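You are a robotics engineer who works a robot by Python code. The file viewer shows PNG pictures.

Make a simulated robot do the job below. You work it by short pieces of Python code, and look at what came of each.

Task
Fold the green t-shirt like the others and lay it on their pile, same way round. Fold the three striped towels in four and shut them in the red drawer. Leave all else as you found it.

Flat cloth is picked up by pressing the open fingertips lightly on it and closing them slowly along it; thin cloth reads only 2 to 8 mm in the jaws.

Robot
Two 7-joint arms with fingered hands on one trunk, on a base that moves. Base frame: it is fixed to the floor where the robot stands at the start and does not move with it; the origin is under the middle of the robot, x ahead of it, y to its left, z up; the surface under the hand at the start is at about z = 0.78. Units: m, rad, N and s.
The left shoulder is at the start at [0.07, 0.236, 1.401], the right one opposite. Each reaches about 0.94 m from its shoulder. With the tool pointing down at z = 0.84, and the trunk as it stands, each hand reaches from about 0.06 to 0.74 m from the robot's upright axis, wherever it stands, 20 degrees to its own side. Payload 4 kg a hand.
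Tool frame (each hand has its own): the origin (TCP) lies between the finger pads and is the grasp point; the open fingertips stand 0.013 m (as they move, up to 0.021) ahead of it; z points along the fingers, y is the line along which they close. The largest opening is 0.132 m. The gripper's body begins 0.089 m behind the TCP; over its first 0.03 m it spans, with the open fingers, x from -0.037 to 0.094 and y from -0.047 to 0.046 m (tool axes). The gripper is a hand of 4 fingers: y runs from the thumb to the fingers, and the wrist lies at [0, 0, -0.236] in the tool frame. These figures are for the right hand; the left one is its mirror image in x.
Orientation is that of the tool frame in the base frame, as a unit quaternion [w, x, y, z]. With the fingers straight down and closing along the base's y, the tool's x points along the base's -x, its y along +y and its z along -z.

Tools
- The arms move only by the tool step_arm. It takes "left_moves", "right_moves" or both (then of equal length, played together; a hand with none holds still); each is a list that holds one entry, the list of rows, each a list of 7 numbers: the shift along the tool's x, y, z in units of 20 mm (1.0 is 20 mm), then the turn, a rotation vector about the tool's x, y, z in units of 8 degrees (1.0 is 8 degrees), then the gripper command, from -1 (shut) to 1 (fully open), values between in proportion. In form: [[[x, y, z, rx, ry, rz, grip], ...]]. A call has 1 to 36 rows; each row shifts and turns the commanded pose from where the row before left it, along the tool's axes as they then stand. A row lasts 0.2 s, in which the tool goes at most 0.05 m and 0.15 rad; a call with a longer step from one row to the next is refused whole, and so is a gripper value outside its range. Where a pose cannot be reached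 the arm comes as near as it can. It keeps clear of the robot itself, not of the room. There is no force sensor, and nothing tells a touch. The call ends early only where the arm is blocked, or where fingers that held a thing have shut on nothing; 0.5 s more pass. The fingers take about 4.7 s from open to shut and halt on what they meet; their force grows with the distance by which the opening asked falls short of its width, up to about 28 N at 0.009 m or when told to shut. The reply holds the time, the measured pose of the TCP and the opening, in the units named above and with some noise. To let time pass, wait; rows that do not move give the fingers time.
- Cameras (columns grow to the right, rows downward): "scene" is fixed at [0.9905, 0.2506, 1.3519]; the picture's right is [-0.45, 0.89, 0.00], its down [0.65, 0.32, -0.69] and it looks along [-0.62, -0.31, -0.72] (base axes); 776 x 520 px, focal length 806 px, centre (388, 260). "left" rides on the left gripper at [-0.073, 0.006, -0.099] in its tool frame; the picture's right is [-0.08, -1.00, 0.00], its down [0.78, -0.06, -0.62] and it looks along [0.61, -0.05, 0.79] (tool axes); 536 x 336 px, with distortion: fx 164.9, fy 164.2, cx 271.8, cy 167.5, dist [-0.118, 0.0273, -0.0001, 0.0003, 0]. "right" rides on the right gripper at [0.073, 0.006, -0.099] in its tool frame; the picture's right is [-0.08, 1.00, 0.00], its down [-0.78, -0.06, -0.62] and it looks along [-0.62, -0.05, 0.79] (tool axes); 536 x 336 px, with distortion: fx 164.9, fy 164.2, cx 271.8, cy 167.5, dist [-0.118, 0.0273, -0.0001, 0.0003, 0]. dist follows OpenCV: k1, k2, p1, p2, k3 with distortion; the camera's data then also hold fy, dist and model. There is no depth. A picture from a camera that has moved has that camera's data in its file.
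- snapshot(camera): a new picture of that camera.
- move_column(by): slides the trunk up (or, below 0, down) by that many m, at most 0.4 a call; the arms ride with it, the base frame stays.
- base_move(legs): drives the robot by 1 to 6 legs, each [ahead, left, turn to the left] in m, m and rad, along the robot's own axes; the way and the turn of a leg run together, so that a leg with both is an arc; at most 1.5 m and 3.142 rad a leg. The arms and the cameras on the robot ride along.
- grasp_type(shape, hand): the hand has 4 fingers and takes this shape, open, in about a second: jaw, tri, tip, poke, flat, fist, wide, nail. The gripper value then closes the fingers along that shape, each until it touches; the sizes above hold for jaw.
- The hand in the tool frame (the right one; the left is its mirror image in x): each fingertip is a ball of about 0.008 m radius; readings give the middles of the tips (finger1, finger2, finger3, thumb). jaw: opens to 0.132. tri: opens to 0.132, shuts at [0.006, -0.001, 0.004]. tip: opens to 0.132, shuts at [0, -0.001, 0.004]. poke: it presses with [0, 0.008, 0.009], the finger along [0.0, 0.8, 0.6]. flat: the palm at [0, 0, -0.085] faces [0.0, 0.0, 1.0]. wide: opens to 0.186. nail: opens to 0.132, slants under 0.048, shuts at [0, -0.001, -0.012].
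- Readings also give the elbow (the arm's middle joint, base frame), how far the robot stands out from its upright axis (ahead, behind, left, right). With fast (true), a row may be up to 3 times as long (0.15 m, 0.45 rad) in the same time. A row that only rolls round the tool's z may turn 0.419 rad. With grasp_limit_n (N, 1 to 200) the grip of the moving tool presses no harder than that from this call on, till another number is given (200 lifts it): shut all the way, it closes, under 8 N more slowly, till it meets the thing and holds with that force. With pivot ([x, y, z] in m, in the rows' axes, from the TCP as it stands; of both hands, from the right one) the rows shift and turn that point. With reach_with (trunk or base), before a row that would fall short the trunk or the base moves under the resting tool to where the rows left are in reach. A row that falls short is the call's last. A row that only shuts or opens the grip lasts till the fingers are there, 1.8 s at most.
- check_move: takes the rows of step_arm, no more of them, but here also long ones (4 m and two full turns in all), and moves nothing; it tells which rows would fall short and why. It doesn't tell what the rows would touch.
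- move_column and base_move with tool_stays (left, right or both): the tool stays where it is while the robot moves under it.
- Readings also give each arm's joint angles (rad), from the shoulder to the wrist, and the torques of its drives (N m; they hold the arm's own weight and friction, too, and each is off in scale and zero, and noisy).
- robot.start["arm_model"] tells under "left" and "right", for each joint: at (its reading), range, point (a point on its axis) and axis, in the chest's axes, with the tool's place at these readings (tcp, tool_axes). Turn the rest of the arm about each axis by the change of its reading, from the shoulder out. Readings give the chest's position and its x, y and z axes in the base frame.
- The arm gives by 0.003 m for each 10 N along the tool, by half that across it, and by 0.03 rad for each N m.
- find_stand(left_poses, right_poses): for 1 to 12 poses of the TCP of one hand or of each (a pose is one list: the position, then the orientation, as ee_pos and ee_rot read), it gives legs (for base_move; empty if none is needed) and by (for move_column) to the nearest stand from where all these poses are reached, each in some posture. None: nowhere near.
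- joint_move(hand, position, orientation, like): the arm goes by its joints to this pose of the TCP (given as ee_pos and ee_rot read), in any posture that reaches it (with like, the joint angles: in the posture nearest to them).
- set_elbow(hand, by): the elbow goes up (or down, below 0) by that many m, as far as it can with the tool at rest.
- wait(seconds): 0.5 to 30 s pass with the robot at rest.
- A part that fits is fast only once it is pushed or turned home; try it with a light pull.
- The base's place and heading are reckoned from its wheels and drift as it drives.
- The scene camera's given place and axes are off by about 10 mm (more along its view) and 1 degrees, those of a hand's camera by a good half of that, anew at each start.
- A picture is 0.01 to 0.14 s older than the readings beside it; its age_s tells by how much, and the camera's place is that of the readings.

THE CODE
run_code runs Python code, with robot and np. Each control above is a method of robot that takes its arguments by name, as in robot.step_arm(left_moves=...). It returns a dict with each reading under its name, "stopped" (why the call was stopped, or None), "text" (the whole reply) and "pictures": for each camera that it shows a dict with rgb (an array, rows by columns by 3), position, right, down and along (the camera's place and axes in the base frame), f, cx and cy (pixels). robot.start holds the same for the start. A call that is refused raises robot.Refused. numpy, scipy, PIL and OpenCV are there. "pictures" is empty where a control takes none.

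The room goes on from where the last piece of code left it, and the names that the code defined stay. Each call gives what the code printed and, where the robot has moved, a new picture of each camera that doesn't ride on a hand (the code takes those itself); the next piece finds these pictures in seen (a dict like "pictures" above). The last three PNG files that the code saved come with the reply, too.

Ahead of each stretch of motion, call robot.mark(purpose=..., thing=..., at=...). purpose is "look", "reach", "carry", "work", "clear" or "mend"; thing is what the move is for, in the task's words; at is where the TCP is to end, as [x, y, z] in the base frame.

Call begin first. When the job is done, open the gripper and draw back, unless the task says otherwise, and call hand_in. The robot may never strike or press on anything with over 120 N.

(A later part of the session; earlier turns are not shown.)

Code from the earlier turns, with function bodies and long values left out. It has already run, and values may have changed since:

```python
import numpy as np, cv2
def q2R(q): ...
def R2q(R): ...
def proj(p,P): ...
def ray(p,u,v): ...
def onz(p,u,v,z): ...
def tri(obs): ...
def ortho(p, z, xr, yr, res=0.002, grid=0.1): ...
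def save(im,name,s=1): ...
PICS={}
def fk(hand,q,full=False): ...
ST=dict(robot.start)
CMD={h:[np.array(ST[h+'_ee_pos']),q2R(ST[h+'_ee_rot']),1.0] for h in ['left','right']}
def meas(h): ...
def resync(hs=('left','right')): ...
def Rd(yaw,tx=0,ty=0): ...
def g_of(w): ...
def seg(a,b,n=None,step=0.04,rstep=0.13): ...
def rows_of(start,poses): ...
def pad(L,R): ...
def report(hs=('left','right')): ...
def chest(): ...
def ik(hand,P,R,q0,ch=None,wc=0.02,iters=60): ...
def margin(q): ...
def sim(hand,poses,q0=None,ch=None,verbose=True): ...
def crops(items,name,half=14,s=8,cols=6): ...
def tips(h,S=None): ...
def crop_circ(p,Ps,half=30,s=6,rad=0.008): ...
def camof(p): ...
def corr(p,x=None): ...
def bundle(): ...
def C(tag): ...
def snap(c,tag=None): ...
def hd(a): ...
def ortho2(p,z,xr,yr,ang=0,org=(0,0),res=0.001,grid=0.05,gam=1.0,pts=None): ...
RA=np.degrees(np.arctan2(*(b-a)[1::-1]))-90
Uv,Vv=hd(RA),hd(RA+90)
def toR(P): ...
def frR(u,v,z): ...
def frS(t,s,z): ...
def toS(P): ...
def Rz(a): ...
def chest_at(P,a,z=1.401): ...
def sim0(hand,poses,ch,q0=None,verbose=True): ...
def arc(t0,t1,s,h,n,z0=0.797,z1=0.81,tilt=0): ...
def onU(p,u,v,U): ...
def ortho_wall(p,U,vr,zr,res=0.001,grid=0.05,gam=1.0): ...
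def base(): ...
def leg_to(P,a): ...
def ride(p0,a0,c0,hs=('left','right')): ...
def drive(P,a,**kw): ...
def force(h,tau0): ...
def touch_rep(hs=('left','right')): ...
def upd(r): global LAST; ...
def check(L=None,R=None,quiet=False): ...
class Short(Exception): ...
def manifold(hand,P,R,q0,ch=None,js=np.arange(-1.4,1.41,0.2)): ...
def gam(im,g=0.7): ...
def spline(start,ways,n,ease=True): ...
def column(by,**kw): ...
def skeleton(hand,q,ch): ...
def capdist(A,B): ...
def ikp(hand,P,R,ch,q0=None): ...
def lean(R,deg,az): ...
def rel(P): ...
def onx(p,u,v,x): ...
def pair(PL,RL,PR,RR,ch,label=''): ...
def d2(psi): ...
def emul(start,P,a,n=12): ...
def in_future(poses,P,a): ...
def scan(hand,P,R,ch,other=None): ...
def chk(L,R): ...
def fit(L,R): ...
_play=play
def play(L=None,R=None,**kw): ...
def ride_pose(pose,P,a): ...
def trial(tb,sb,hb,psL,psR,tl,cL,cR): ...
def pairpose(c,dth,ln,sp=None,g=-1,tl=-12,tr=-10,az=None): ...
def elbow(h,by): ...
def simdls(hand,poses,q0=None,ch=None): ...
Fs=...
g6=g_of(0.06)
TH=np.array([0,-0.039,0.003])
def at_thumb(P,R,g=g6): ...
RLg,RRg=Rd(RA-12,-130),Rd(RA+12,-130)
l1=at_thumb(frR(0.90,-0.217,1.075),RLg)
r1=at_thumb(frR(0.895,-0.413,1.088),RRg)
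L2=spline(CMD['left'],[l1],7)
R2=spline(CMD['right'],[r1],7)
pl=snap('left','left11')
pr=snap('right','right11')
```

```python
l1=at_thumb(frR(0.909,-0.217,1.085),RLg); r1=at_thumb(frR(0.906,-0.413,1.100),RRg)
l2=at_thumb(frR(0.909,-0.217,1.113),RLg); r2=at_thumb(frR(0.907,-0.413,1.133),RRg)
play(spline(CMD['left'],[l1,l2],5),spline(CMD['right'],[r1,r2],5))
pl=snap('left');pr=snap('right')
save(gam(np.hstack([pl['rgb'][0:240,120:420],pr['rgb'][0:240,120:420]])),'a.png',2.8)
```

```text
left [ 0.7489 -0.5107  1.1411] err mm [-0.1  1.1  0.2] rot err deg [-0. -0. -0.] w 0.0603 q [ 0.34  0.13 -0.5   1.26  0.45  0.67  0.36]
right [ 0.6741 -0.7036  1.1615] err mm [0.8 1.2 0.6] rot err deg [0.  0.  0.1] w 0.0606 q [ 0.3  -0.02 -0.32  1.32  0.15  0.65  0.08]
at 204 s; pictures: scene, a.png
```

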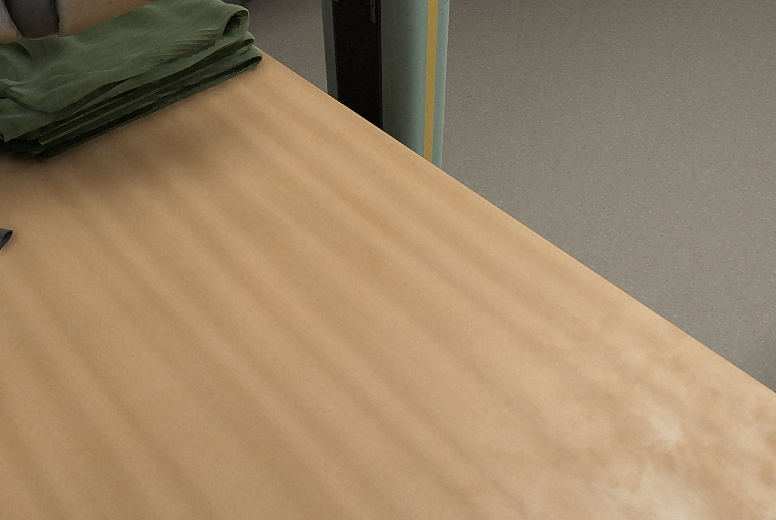

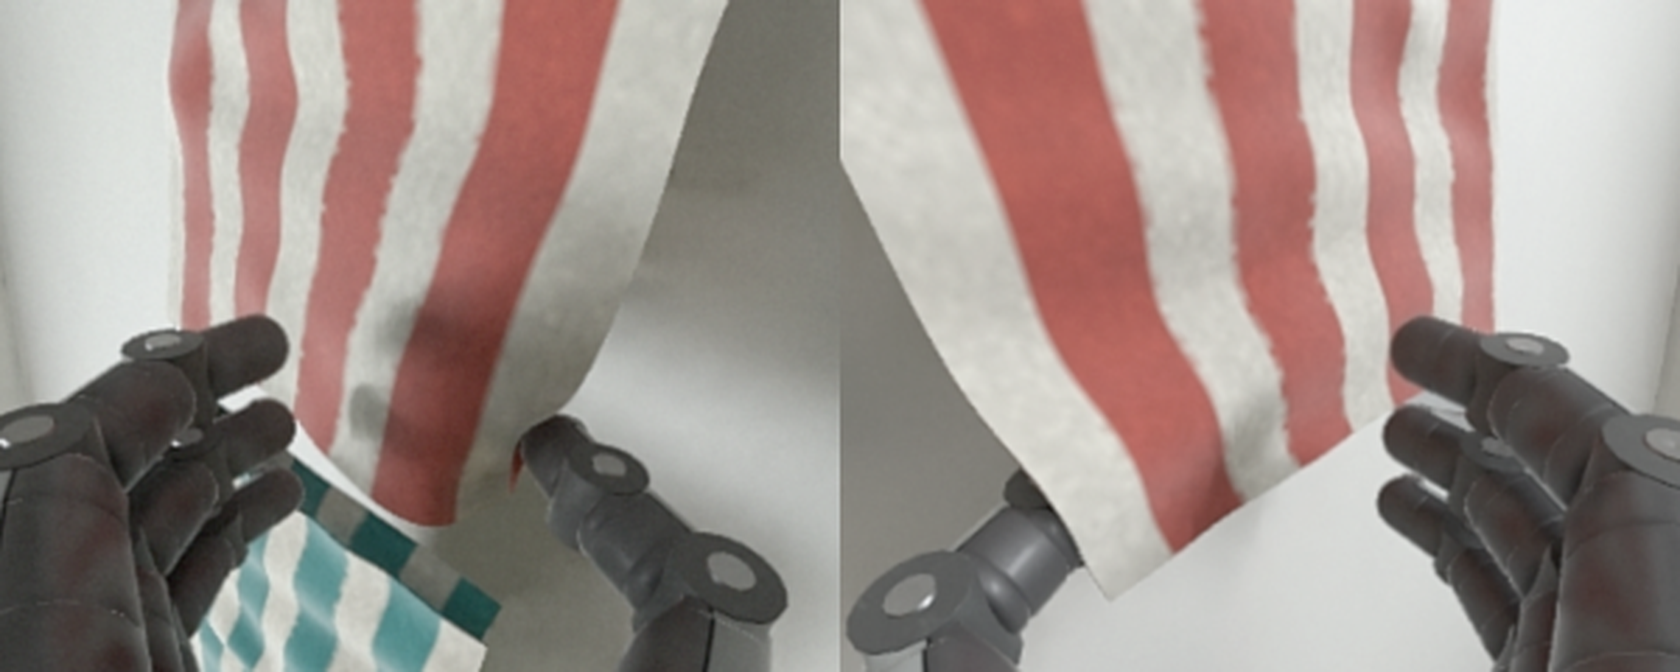

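```python
robot.mark(purpose='mend',thing='red striped towel, left corner of its front hem',at=[float(v) for v in frR(0.895,-0.217,1.14)])
L2=spline(CMD['left'],[at_thumb(frR(0.905,-0.217,1.08),RLg),at_thumb(frR(0.918,-0.217,1.078),RLg),at_thumb(frR(0.918,-0.217,1.098),RLg),at_thumb(frR(0.912,-0.217,1.113),RLg)],9)
play(L=L2)
pl=snap('left');pr=snap('right')
save(gam(np.hstack([pl['rgb'][0:240,120:420],pr['rgb'][0:240,120:420]])),'a.png',2.8)
```

```text
left [ 0.7515 -0.5119  1.1405] err mm [-0.3  1.  -0.4] rot err deg [-0. -0. -0.] w 0.0603 q [ 0.35  0.13 -0.49  1.25  0.44  0.68  0.36]
at 207 s; pictures: scene, a.png
```

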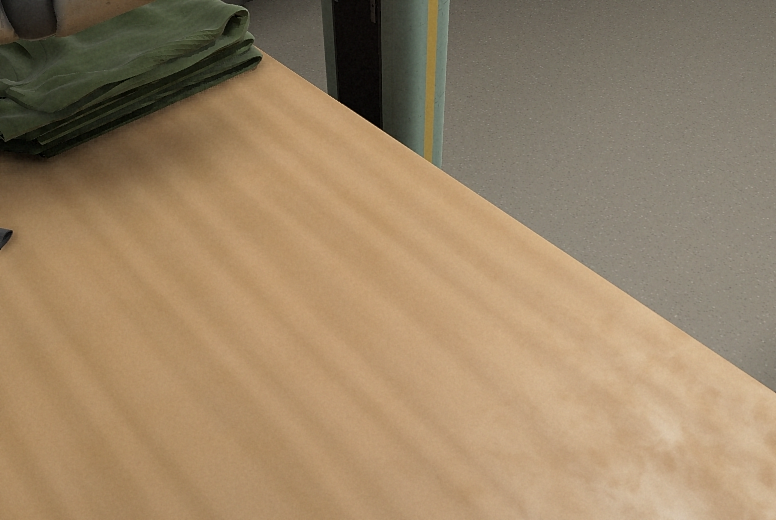

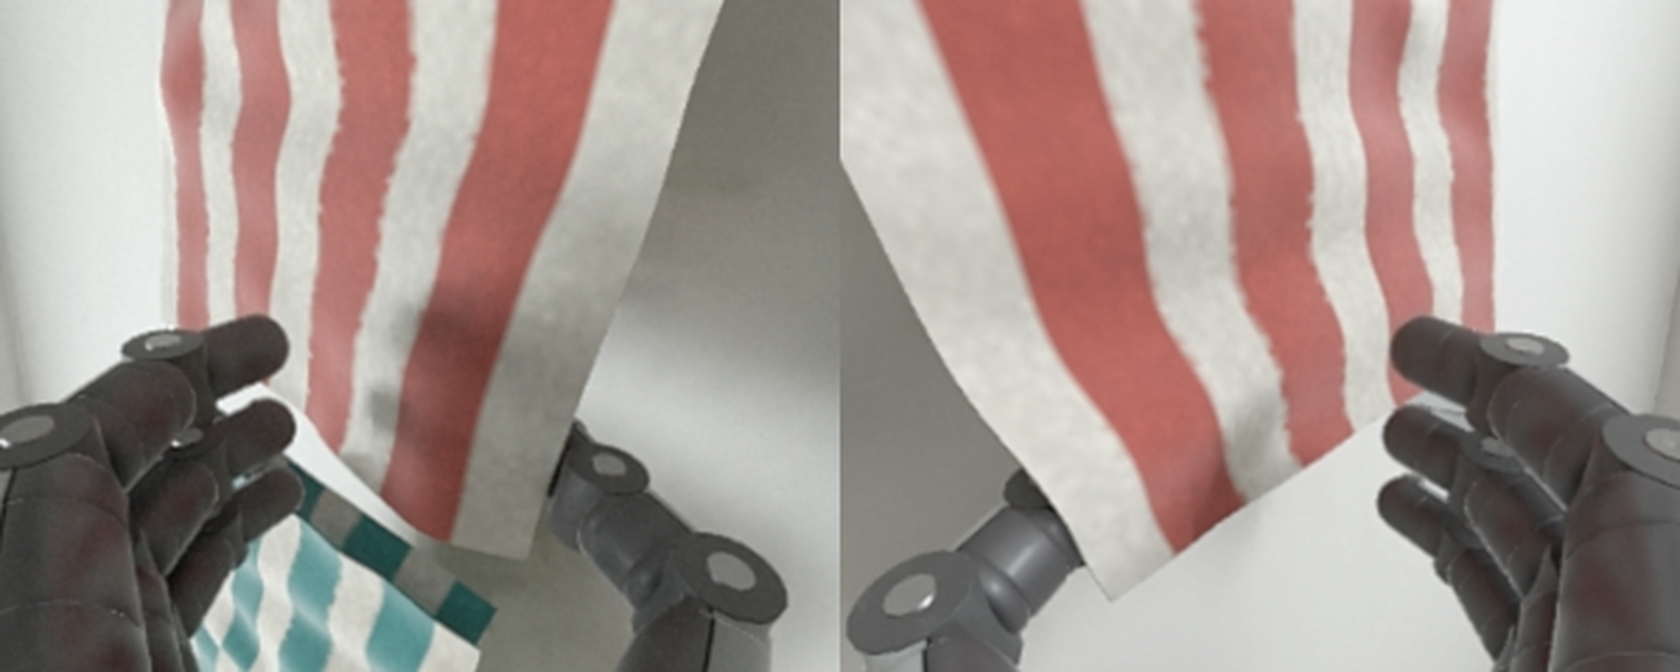

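```python
robot.mark(purpose='reach',thing='red striped towel, pinch its front hem',at=[float(v) for v in frR(0.90,-0.217,1.125)])
def closing(c,d=0.022,n=8): return seg(c,(c[0]-d*c[1][:,1],c[1],-1),n=n)
play(closing(CMD['left']),closing(CMD['right']))
robot.mark(purpose='carry',thing='red striped towel off the rail',at=[float(v) for v in frR(0.70,-0.217,1.68)])
VL,VR=toR(CMD['left'][0])[1],toR(CMD['right'][0])[1]
try: play(spline(CMD['left'],[(frR(0.81,VL,1.16),Rd(RA-12,-120),-1)],5),spline(CMD['right'],[(frR(0.81,VR,1.165),Rd(RA+12,-120),-1)],5))
except Short: pass
pl=snap('left');pr=snap('right')
save(gam(np.hstack([pl['rgb'][0:240,80:460],pr['rgb'][0:240,80:460]])),'a.png',2.2)
```

```text
left [ 0.7637 -0.5199  1.1241] err mm [-0.   0.6  0. ] rot err deg [-0.2 -0.1 -0.1] w 0.0 q [ 0.39  0.09 -0.47  1.12  0.43  0.75  0.37]
right [ 0.6886 -0.7053  1.1444] err mm [1.4 1.7 0.3] rot err deg [0.  0.  0.1] w 0.0 q [ 0.34 -0.04 -0.31  1.21  0.15  0.72  0.09]
left [ 0.6799 -0.4881  1.1603] err mm [-0.7  0.5  0.3] rot err deg [-0.2  0.  -0.2] w 0.0 q [ 0.12  0.3  -0.56  1.75  0.47  0.29  0.27]
right [ 0.6094 -0.6759  1.1652] err mm [0.8 1.4 0.2] rot err deg [0.  0.1 0.2] w 0.0 q [ 0.04  0.04 -0.36  1.75  0.16  0.31  0.02]
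at 211 s; pictures: scene, a.png
```

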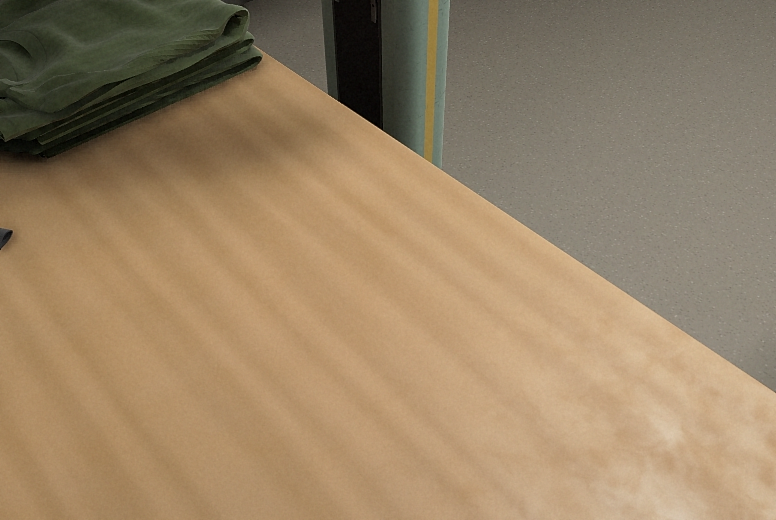

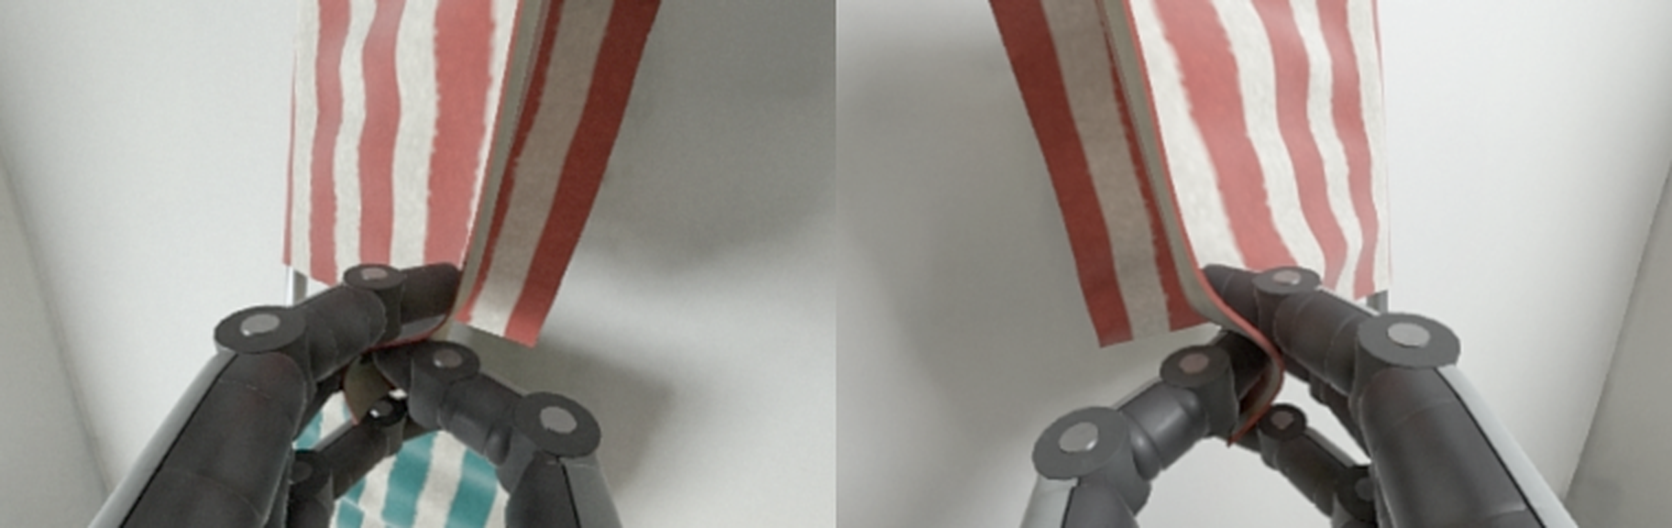

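```python
import inspect
report()
```

```text
left [ 0.6799 -0.4881  1.1603] err mm [-0.7  0.5  0.3] rot err deg [-0.2  0.  -0.2] w 0.0 q [ 0.12  0.3  -0.56  1.75  0.47  0.29  0.27]
right [ 0.6094 -0.6759  1.1652] err mm [0.8 1.4 0.2] rot err deg [0.  0.1 0.2] w 0.0 q [ 0.04  0.04 -0.36  1.75  0.16  0.31  0.02]
at 211 s; pictures: none, as the robot has not moved
```

```python
for c in ('left','right','scene'):
    p=snap(c,'n0'+c[0]); 
save(np.vstack([PICS['n0l']['rgb'],PICS['n0r']['rgb']]),'a.png',1.6)
save(PICS['n0s']['rgb'],'b.png',1.5)
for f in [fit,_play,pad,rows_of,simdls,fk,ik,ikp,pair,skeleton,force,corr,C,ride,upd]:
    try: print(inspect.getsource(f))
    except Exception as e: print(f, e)
print({k:v for k,v in ST.items() if k not in ('text','pictures')})
```

```text
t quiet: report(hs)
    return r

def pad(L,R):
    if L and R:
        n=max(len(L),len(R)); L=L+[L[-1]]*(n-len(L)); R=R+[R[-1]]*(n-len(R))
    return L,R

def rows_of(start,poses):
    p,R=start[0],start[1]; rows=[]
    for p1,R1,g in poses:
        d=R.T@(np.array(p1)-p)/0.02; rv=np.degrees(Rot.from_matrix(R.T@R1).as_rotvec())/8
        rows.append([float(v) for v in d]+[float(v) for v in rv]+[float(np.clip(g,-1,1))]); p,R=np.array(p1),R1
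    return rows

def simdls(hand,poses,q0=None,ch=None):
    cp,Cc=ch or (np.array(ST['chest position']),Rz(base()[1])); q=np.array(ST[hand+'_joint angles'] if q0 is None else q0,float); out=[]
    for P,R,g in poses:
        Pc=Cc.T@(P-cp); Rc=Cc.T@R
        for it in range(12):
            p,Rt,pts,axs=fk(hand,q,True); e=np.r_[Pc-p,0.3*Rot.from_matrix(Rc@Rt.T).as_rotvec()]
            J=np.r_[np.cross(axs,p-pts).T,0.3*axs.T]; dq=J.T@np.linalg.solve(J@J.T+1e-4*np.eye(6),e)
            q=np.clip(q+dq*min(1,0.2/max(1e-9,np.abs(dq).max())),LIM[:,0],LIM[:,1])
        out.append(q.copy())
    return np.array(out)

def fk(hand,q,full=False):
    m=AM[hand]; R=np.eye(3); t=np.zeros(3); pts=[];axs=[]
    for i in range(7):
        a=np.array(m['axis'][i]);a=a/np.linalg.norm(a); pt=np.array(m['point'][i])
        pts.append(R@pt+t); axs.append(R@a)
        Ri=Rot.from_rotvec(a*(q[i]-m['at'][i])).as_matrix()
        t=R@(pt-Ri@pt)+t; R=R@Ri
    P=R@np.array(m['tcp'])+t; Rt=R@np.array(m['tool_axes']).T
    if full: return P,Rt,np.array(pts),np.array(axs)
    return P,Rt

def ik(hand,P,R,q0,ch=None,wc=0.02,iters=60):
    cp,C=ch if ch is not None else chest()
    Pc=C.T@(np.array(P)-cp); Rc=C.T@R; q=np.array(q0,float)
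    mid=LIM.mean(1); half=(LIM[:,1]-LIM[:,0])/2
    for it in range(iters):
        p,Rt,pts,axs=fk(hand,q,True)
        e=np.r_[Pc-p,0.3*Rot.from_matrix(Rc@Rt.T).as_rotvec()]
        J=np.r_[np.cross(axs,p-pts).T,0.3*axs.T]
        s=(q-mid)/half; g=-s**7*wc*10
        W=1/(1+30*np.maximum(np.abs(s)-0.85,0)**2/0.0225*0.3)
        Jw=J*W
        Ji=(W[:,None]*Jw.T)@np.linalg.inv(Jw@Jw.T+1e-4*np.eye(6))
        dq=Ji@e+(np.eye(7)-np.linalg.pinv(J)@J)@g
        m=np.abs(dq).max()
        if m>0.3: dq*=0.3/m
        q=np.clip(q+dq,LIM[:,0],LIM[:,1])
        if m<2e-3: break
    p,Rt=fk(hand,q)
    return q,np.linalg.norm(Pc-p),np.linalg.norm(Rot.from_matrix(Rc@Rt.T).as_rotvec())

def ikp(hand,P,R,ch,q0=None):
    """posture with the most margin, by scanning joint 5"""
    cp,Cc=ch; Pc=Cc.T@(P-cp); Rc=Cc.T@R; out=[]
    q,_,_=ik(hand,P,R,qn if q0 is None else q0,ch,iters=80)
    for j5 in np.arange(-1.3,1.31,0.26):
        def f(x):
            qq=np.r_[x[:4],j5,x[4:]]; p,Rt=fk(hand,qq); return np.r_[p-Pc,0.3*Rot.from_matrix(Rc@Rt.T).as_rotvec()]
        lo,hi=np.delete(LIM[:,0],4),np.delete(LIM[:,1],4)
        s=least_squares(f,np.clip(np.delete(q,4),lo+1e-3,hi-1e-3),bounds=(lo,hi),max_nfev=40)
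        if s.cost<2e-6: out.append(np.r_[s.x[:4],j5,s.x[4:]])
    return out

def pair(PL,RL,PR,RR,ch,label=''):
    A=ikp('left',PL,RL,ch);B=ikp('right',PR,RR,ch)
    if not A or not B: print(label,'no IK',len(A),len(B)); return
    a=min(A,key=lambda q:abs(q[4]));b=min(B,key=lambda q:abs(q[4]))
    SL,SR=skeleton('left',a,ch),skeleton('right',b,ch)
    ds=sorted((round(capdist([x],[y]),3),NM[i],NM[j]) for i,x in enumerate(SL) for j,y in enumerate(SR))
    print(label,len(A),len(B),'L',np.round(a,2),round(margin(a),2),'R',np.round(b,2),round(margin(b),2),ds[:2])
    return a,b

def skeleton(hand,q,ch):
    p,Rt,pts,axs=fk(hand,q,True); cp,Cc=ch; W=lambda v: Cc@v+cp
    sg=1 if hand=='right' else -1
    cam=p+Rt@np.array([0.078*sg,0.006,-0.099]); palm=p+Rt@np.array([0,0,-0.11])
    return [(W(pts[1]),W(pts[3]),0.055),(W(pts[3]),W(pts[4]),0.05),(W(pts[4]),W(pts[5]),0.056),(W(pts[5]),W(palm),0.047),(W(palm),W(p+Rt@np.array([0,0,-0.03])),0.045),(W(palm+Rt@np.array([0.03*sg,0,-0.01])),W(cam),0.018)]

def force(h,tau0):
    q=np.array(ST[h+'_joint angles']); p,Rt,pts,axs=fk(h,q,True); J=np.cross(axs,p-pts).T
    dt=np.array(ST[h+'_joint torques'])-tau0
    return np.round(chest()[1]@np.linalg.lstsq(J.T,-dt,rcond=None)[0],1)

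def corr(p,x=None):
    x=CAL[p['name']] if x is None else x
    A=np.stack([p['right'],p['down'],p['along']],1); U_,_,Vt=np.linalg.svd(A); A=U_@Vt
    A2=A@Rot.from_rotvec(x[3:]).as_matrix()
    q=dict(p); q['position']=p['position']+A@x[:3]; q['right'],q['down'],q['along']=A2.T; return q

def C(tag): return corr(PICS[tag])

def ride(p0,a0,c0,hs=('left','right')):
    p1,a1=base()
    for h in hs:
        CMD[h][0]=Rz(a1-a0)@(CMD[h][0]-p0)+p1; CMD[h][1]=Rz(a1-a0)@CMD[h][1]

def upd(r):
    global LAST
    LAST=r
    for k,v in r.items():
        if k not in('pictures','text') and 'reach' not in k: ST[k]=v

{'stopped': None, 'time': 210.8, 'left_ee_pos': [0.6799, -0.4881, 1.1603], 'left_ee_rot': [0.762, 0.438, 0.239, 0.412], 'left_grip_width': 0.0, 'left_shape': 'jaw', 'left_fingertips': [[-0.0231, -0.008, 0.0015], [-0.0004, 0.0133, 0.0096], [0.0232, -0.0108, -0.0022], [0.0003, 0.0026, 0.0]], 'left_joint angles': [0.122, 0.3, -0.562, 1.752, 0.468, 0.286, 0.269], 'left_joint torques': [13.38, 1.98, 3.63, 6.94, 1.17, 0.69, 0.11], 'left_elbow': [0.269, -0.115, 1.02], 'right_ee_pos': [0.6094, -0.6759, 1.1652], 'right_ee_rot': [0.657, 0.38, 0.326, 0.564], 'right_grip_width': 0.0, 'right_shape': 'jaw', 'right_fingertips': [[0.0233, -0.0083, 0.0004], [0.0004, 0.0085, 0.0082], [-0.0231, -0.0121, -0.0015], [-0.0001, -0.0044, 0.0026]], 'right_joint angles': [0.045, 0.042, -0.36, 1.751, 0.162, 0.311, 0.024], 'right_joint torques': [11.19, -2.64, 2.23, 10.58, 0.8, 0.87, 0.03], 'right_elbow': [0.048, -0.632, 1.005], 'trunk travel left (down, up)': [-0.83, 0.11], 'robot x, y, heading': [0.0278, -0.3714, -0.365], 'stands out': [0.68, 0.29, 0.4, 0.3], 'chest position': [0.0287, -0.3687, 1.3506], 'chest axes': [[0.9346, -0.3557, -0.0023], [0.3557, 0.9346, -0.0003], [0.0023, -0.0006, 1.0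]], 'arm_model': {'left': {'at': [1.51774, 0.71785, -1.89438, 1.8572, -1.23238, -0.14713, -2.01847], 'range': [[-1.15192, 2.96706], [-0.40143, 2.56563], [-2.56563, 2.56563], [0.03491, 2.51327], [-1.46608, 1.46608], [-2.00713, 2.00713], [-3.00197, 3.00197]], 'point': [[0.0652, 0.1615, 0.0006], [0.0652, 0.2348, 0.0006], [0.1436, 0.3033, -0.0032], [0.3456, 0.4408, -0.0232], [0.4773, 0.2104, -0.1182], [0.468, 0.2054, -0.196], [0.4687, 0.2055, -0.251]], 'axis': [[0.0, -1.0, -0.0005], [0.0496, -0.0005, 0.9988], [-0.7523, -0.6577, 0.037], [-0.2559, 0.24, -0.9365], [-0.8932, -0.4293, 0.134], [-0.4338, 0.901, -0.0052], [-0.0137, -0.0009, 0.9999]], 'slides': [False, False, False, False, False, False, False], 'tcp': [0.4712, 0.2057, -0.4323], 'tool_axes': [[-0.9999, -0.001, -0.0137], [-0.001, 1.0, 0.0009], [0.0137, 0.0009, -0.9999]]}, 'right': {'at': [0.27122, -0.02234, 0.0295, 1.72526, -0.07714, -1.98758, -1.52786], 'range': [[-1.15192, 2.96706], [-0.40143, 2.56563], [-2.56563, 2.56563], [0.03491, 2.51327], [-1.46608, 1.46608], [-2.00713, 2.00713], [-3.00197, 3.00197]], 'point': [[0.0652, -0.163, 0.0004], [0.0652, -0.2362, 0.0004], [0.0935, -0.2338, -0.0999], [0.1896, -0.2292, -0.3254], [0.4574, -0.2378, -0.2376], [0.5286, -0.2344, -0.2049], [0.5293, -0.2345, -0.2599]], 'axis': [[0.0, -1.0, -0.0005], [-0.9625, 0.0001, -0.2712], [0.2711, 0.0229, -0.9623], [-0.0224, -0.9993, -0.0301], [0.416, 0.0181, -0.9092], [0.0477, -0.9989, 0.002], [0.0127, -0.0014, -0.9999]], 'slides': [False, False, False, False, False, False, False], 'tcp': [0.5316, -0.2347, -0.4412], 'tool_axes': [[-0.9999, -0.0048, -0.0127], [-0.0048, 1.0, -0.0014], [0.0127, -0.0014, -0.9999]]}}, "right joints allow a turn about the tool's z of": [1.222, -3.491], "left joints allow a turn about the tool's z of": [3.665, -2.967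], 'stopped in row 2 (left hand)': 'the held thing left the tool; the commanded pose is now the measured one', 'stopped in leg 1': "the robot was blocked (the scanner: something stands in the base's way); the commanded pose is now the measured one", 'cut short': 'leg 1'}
at 213 s; pictures: a.png, b.png
```

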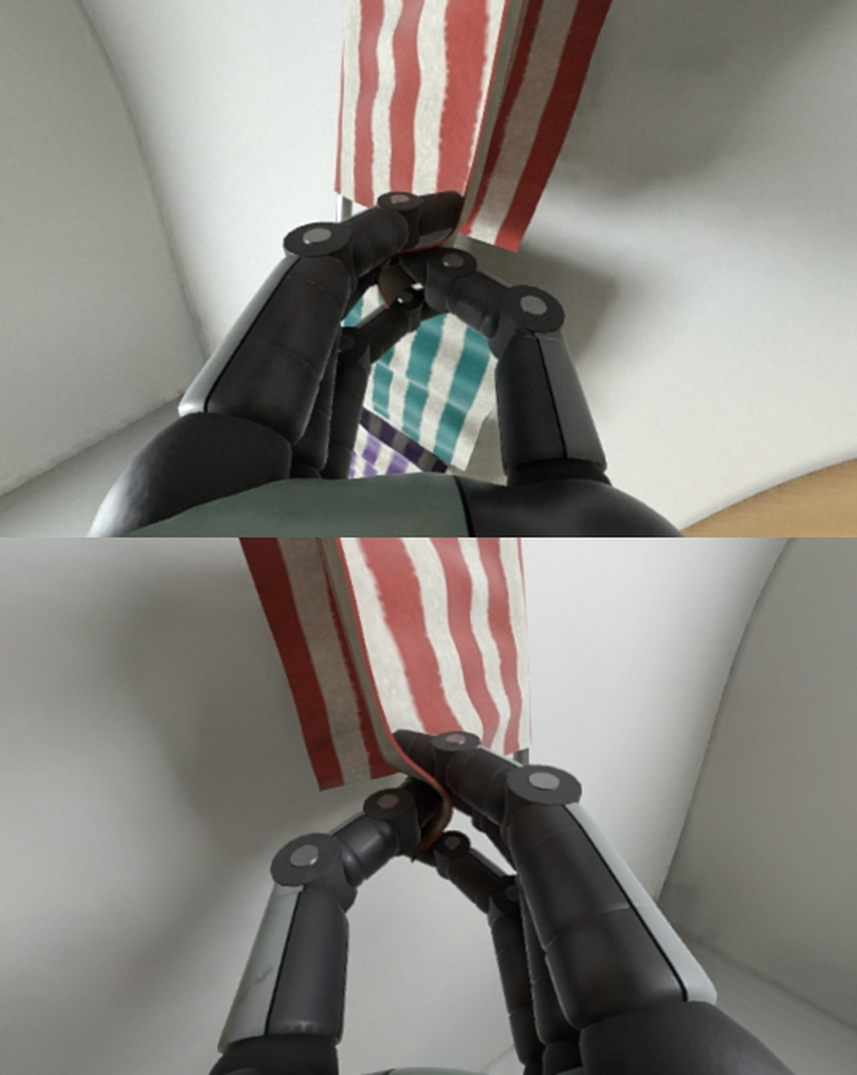

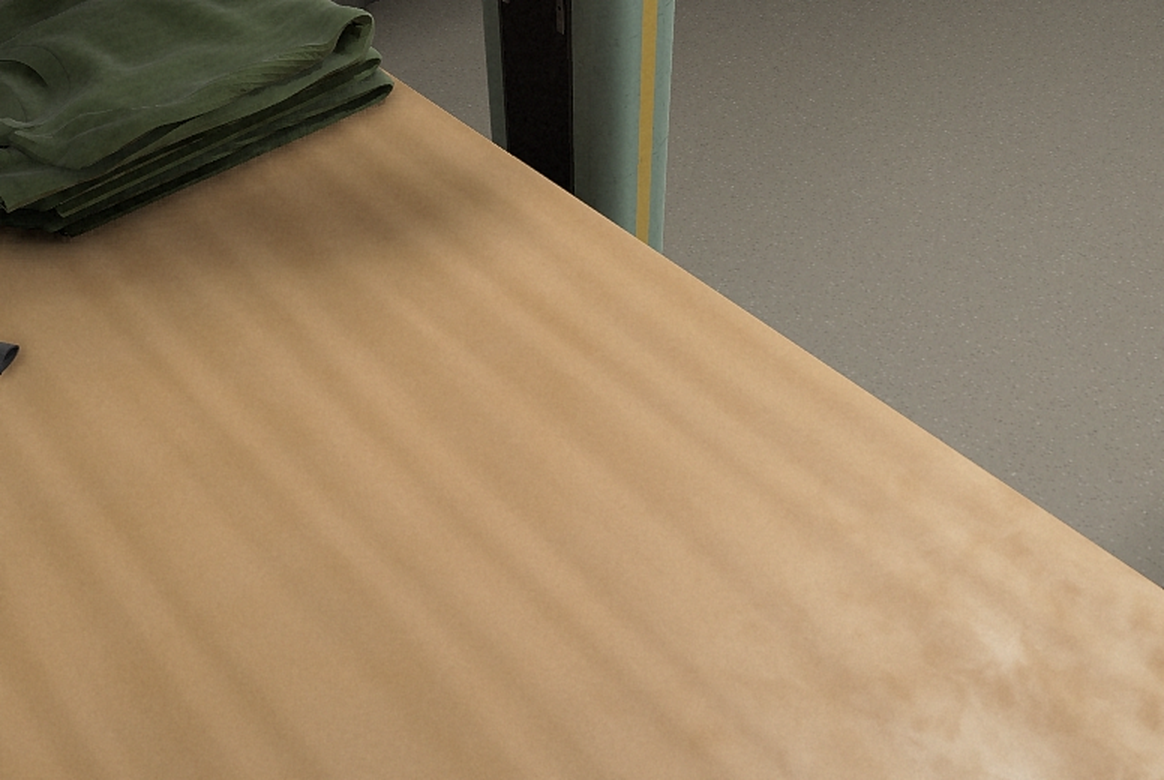

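```python
print(RA,VL,VR,toR(CMD['left'][0]),toR(CMD['right'][0]))
def liftoff(V,toe):
    return [(frR(0.735,V,1.27),Rd(RA+toe,-108),-1),(frR(0.70,V,1.43),Rd(RA+toe,-98),-1),(frR(0.675,V,1.58),Rd(RA+toe,-95),-1),(frR(0.65,V,1.72),Rd(RA+toe,-95),-1)]
L=spline(CMD['left'],liftoff(VL,-12),22); R=spline(CMD['right'],liftoff(VR,12),22)
print(chk(L,R))
print(np.round(simdls('left',L)[::4],2)); print(np.round(simdls('right',R)[::4],2))
print(list(PICS.keys()))
```

```text
-20.873809443249826 -0.214 -0.416 [ 0.81  -0.214  1.16 ] [ 0.81  -0.416  1.165]
[('left ', 'row 10, 11, 12, 13, 14, 15, 16, 17, 18, 19, 20, 21, 22 (row 10: joint 4 at its end (1 is a'), ('right', 'row 11, 12, 13, 14, 15, 16, 17, 18, 19, 20, 21, 22 (row 11: joint 4, 5 at its end (1 is at')]
[[ 0.11  0.32 -0.56  1.81  0.47  0.22  0.25]
 [ 0.03  0.39 -0.55  2.19  0.46 -0.16  0.15]
 [ 0.2   0.33 -0.51  2.5   0.46 -0.77 -0.  ]
 [ 1.19  0.68 -1.03  2.51  1.09 -1.52  0.07]
 [ 1.5   0.45 -0.77  2.33  1.12 -1.94 -0.18]
 [ 1.67  0.25 -0.57  2.11  0.97 -2.01 -0.27]]
[[ 0.02  0.05 -0.36  1.81  0.16  0.25  0.01]
 [-0.07  0.06 -0.39  2.17  0.18 -0.14 -0.07]
 [ 0.07 -0.11 -0.44  2.47  0.29 -0.74 -0.32]
 [ 1.16 -0.4  -0.43  2.51  1.47 -0.42 -2.84]
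 [ 1.48 -0.4  -0.52  2.24  1.47 -0.15 -2.39]
 [ 1.94 -0.4  -0.29  2.04  1.47  0.06 -2.37]]
['left0', 'right0', 'scene0', 'left1', 'right1', 'scene1', 'left2', 'right2', 'left3', 'right3', 'scene3', 'left4', 'scene5', 'left5', 'left6', 'right6', 'left7', 'right7', 'scene7', 'scene8', 'left8', 'right8', 'left9', 'right9', 'left10', 'right10', 'left11', 'right11', 'n0l', 'n0r', 'n0s']
at 213 s; pictures: scene
```

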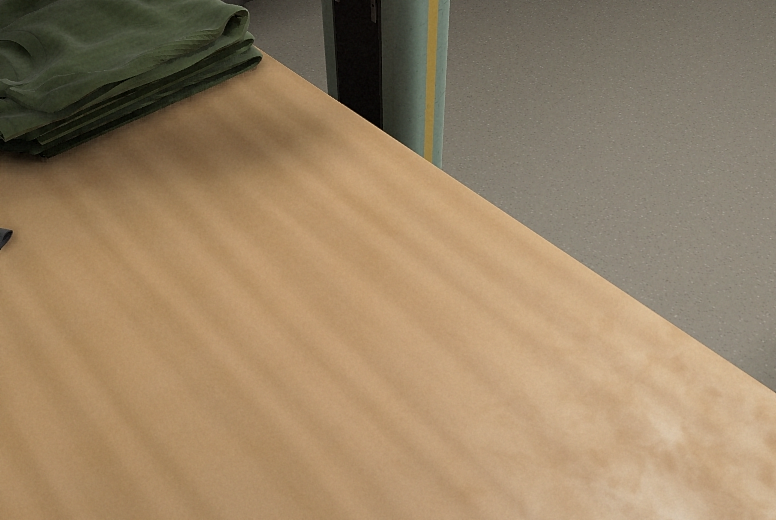

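```python
def liftoff(V,toe):
    return [(frR(0.785,V,1.27),Rd(RA+toe,-108),-1),(frR(0.78,V,1.42),Rd(RA+toe,-103),-1),(frR(0.765,V,1.56),Rd(RA+toe,-105),-1),(frR(0.745,V,1.67),Rd(RA+toe,-108),-1)]
L=spline(CMD['left'],liftoff(VL,-12),20); R=spline(CMD['right'],liftoff(VR,12),20)
print(chk(L,R))
print(np.round(simdls('left',L)[1::3],2)); print(np.round(simdls('right',R)[1::3],2))
ims=[ortho_wall(C(t),1.04,(-0.8,0.8),(1.0,2.1),res=0.003,grid=0.1) for t in ('left8','right8')]
save(np.vstack(ims),'a.png',1.3)
save(np.vstack([np.hstack([PICS[a]['rgb'],PICS[b]['rgb']]) for a,b in (('left0','right0'),('left7','right7'),('left8','right8'))]),'b.png',1.3)
```

```text
[]
[[ 0.11  0.33 -0.56  1.87  0.45  0.13  0.24]
 [ 0.14  0.37 -0.53  2.11  0.41 -0.23  0.19]
 [ 0.3   0.36 -0.48  2.27  0.35 -0.62  0.19]
 [ 0.58  0.32 -0.4   2.32  0.17 -1.    0.32]
 [ 0.82  0.14 -0.21  2.28 -0.27 -1.21  0.54]
 [ 1.02 -0.08 -0.05  2.2  -0.48 -1.34  0.51]
 [ 1.17 -0.15 -0.01  2.13 -0.51 -1.4   0.47]]
[[ 0.03  0.05 -0.36  1.86  0.16  0.16  0.01]
 [ 0.05  0.04 -0.37  2.1   0.17 -0.21 -0.04]
 [ 0.2  -0.03 -0.36  2.25  0.19 -0.6  -0.11]
 [ 0.48 -0.15 -0.35  2.29  0.31 -0.97 -0.26]
 [ 0.8  -0.17 -0.39  2.24  0.6  -1.18 -0.45]
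 [ 1.07 -0.12 -0.42  2.15  0.76 -1.31 -0.47]
 [ 1.22 -0.11 -0.41  2.08  0.78 -1.37 -0.45]]
at 213 s; pictures: scene, a.png, b.png
```

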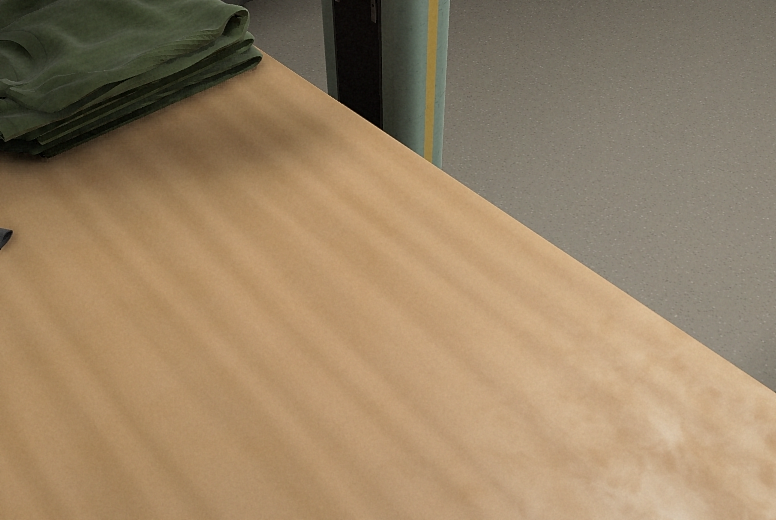

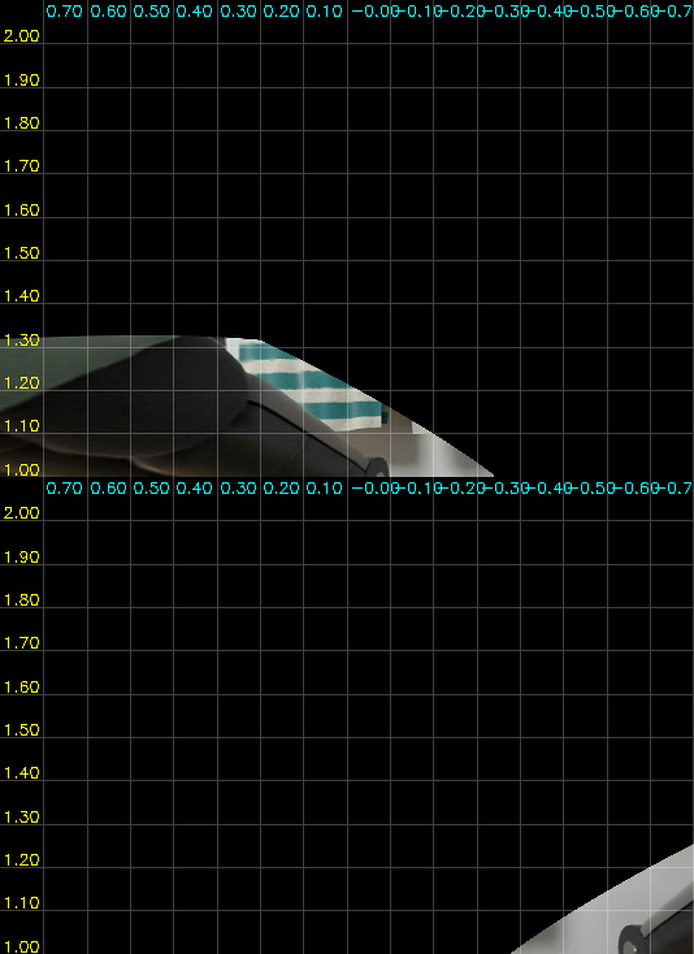

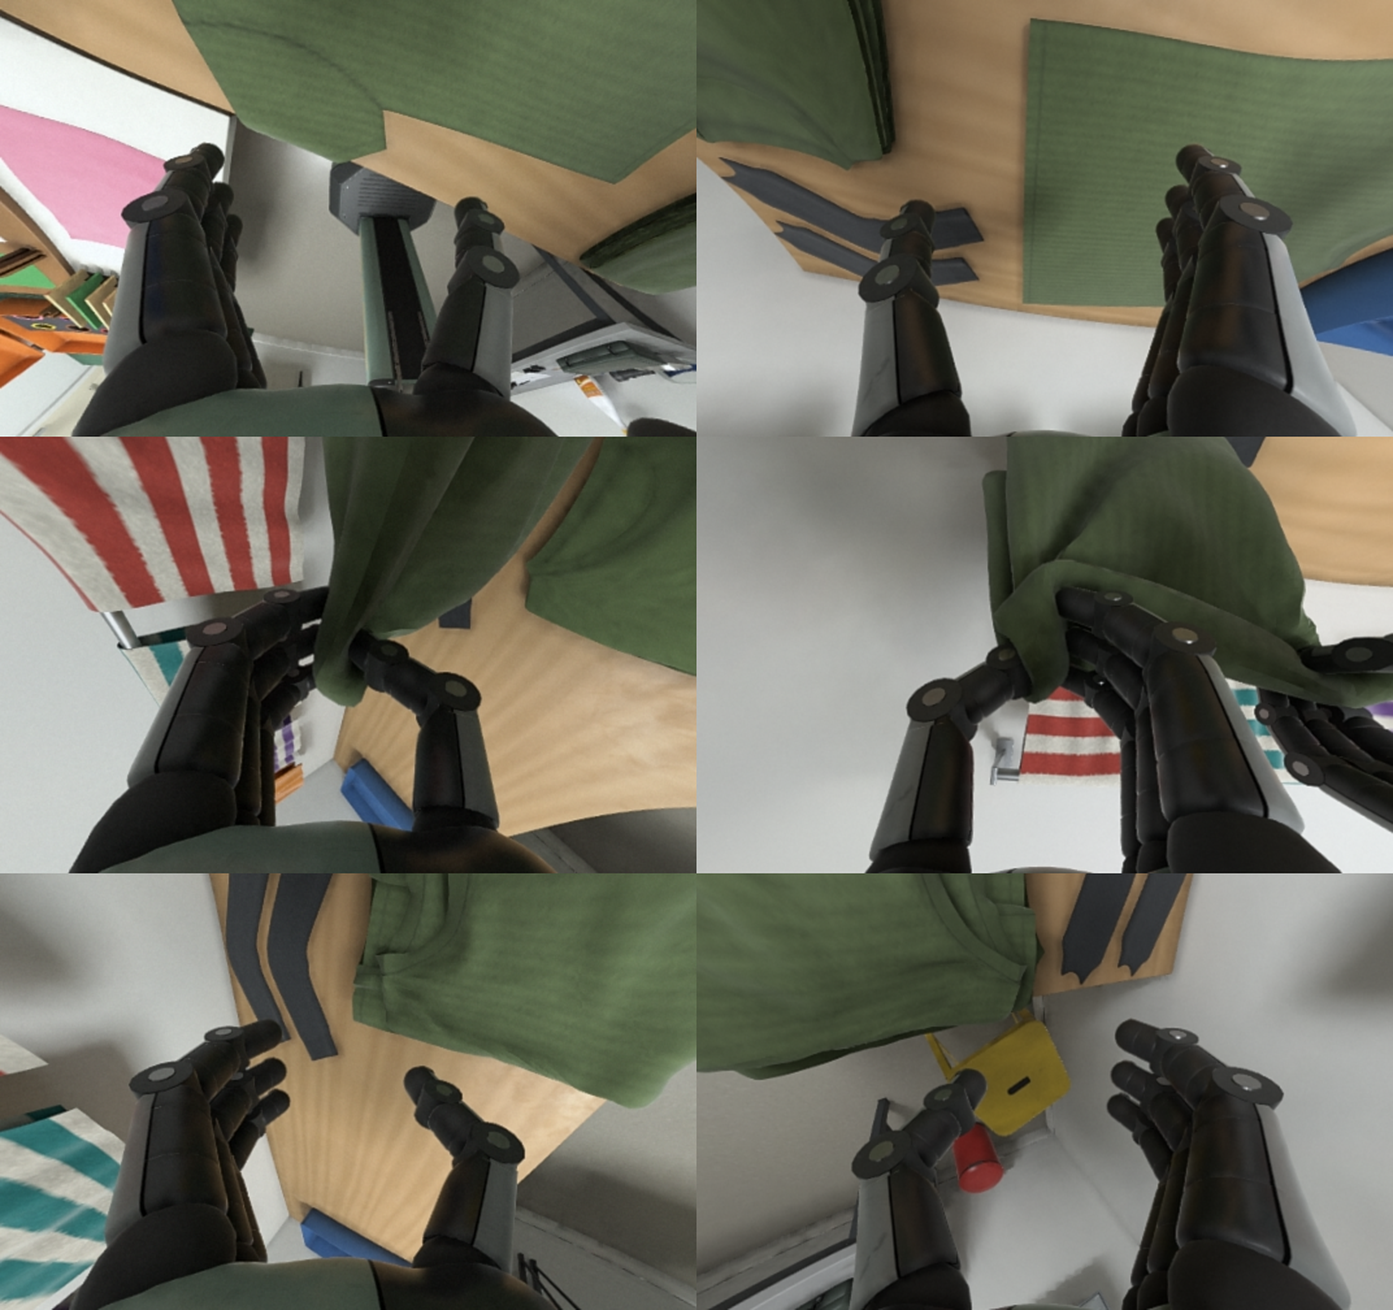

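```python
robot.mark(purpose='carry',thing='red striped towel',at=[float(x) for x in (L[-1][0]+R[-1][0])/2])
play(L,R)
for c in ('left','right'): snap(c,'n1'+c[0])
save(np.vstack([PICS['n1l']['rgb'],PICS['n1r']['rgb']]),'a.png',1.6)
```

```text
left [ 0.6193 -0.4638  1.669 ] err mm [-0.6  1.6 -1. ] rot err deg [-0.1  0.   0.1] w 0.0 q [ 1.18 -0.17  0.    2.15 -0.49 -1.42  0.44]
right [ 0.5488 -0.6532  1.6696] err mm [ 0.9  0.9 -0.4] rot err deg [-0.2  0.1  0. ] w 0.0 q [ 1.25 -0.07 -0.44  2.09  0.8  -1.4  -0.42]
at 218 s; pictures: scene, a.png
```

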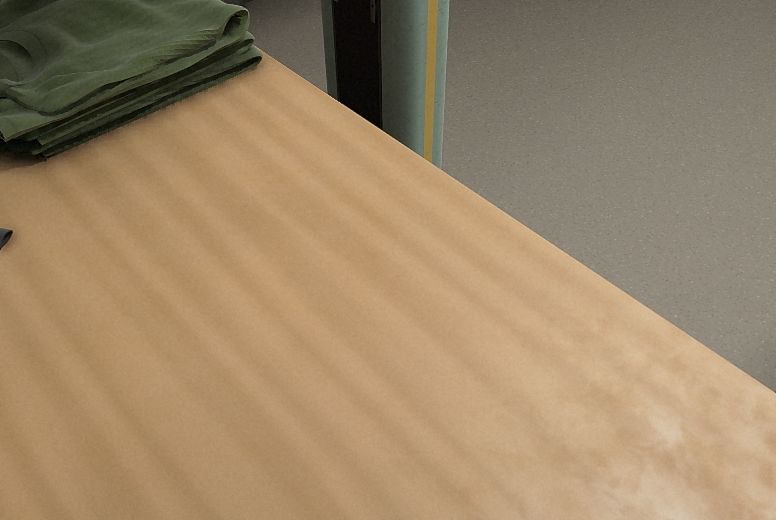

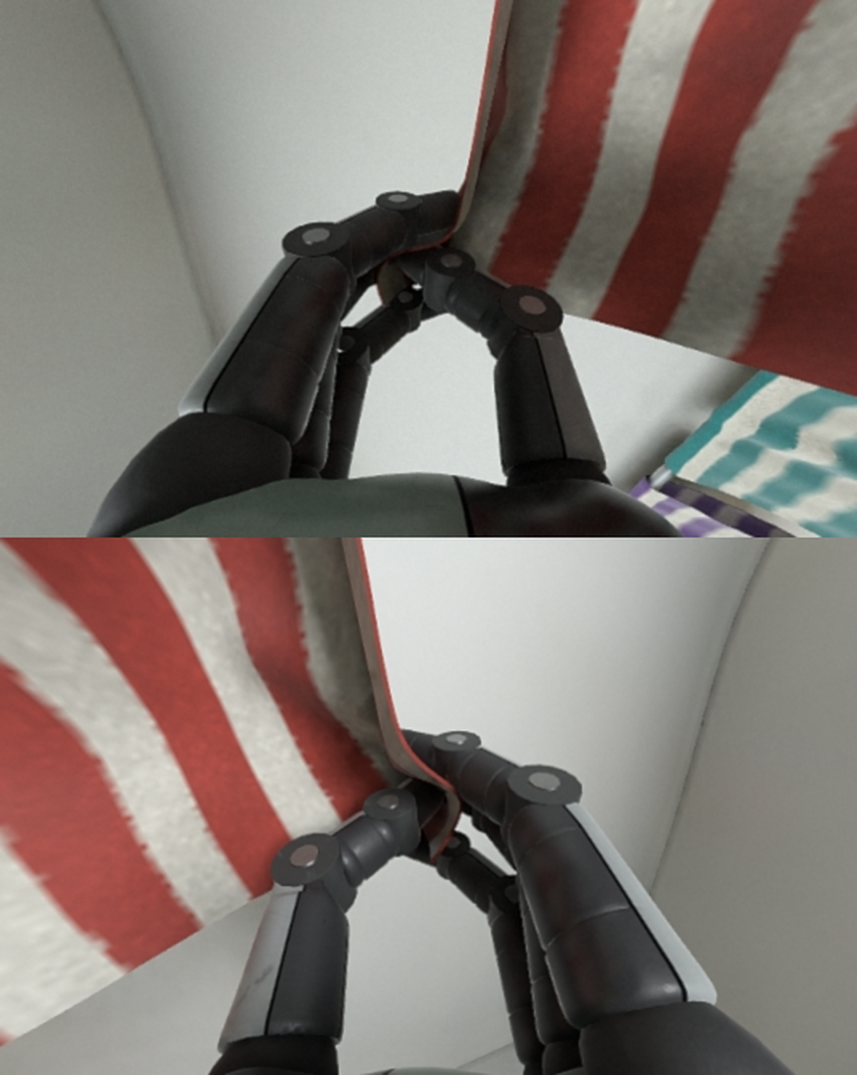

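```python
column(0.10)
for c in ('left','right'): snap(c,'n2'+c[0])
save(np.vstack([PICS['n2l']['rgb'],PICS['n2r']['rgb']]),'a.png',1.6)
report()
# side edge direction of the towel in the pictures: compare with a plumb line
for t,h,sg in (('n2l','left',1),('n2r','right',-1)):
    p=C(t); P0=meas(h)[0]+0.02*sg*Vv+0.012*Uv
    im=PICS[t]['rgb'].copy()
    for lab,dirv,col in (('plumb',np.array([0,0,-1.]),(0,255,0)),('rail',frR(0.905,toR(P0)[1],1.33)-P0,(0,0,255))):
        d=dirv/np.linalg.norm(dirv); uv,ok=proj(p,P0+np.outer(np.linspace(0,0.45,40),d))
        for a in uv[ok]: cv2.circle(im,(int(a[0]),int(a[1])),1,col,-1)
    PICS[t+'o']=im
save(np.vstack([PICS['n2lo'],PICS['n2ro']]),'a.png',1.6)
```

```text
chest [0.0309, -0.3698, 1.451]
left [ 0.6203 -0.4644  1.7689] err mm [ 0.4  1.  -2.4] rot err deg [-0.1  0.   0.1] w 0.0 q [ 1.17 -0.17 -0.01  2.15 -0.47 -1.42  0.43]
right [ 0.5497 -0.6534  1.7692] err mm [ 1.8  0.7 -2.1] rot err deg [-0.2  0.1  0.2] w 0.0 q [ 1.24 -0.08 -0.44  2.09  0.8  -1.4  -0.43]
at 223 s; pictures: scene, a.png
```

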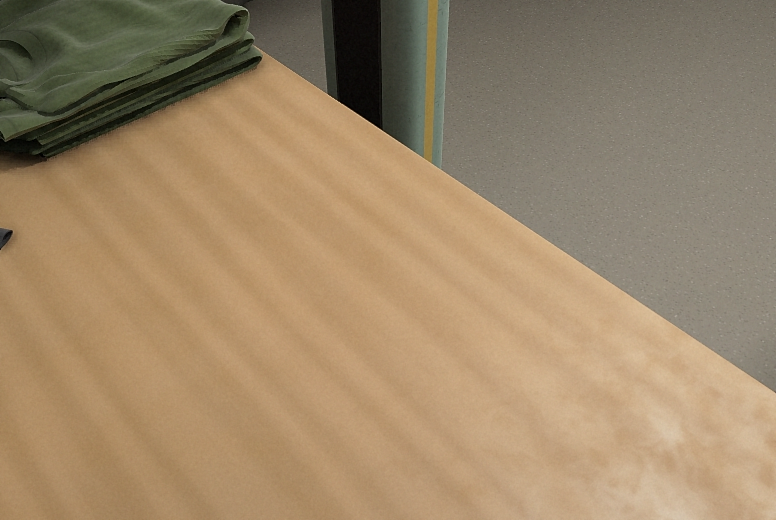

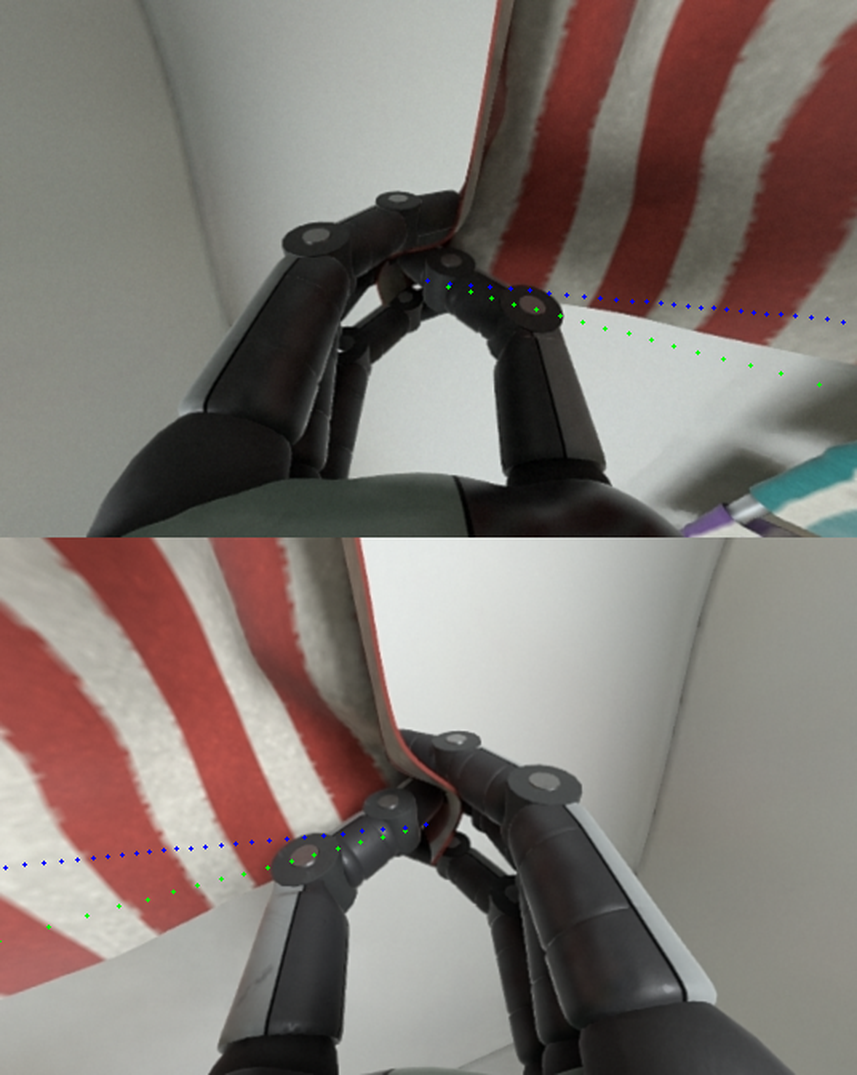

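```python
ims=[]
for k in range(3):
    for c in ('left','right'): snap(c,'n3'+c[0]+str(k))
    ims.append(np.hstack([PICS['n3l%d'%k]['rgb'],PICS['n3r%d'%k]['rgb']]))
save(np.vstack(ims),'a.png',1.3)
```

```text
at 223 s; pictures: a.png
```

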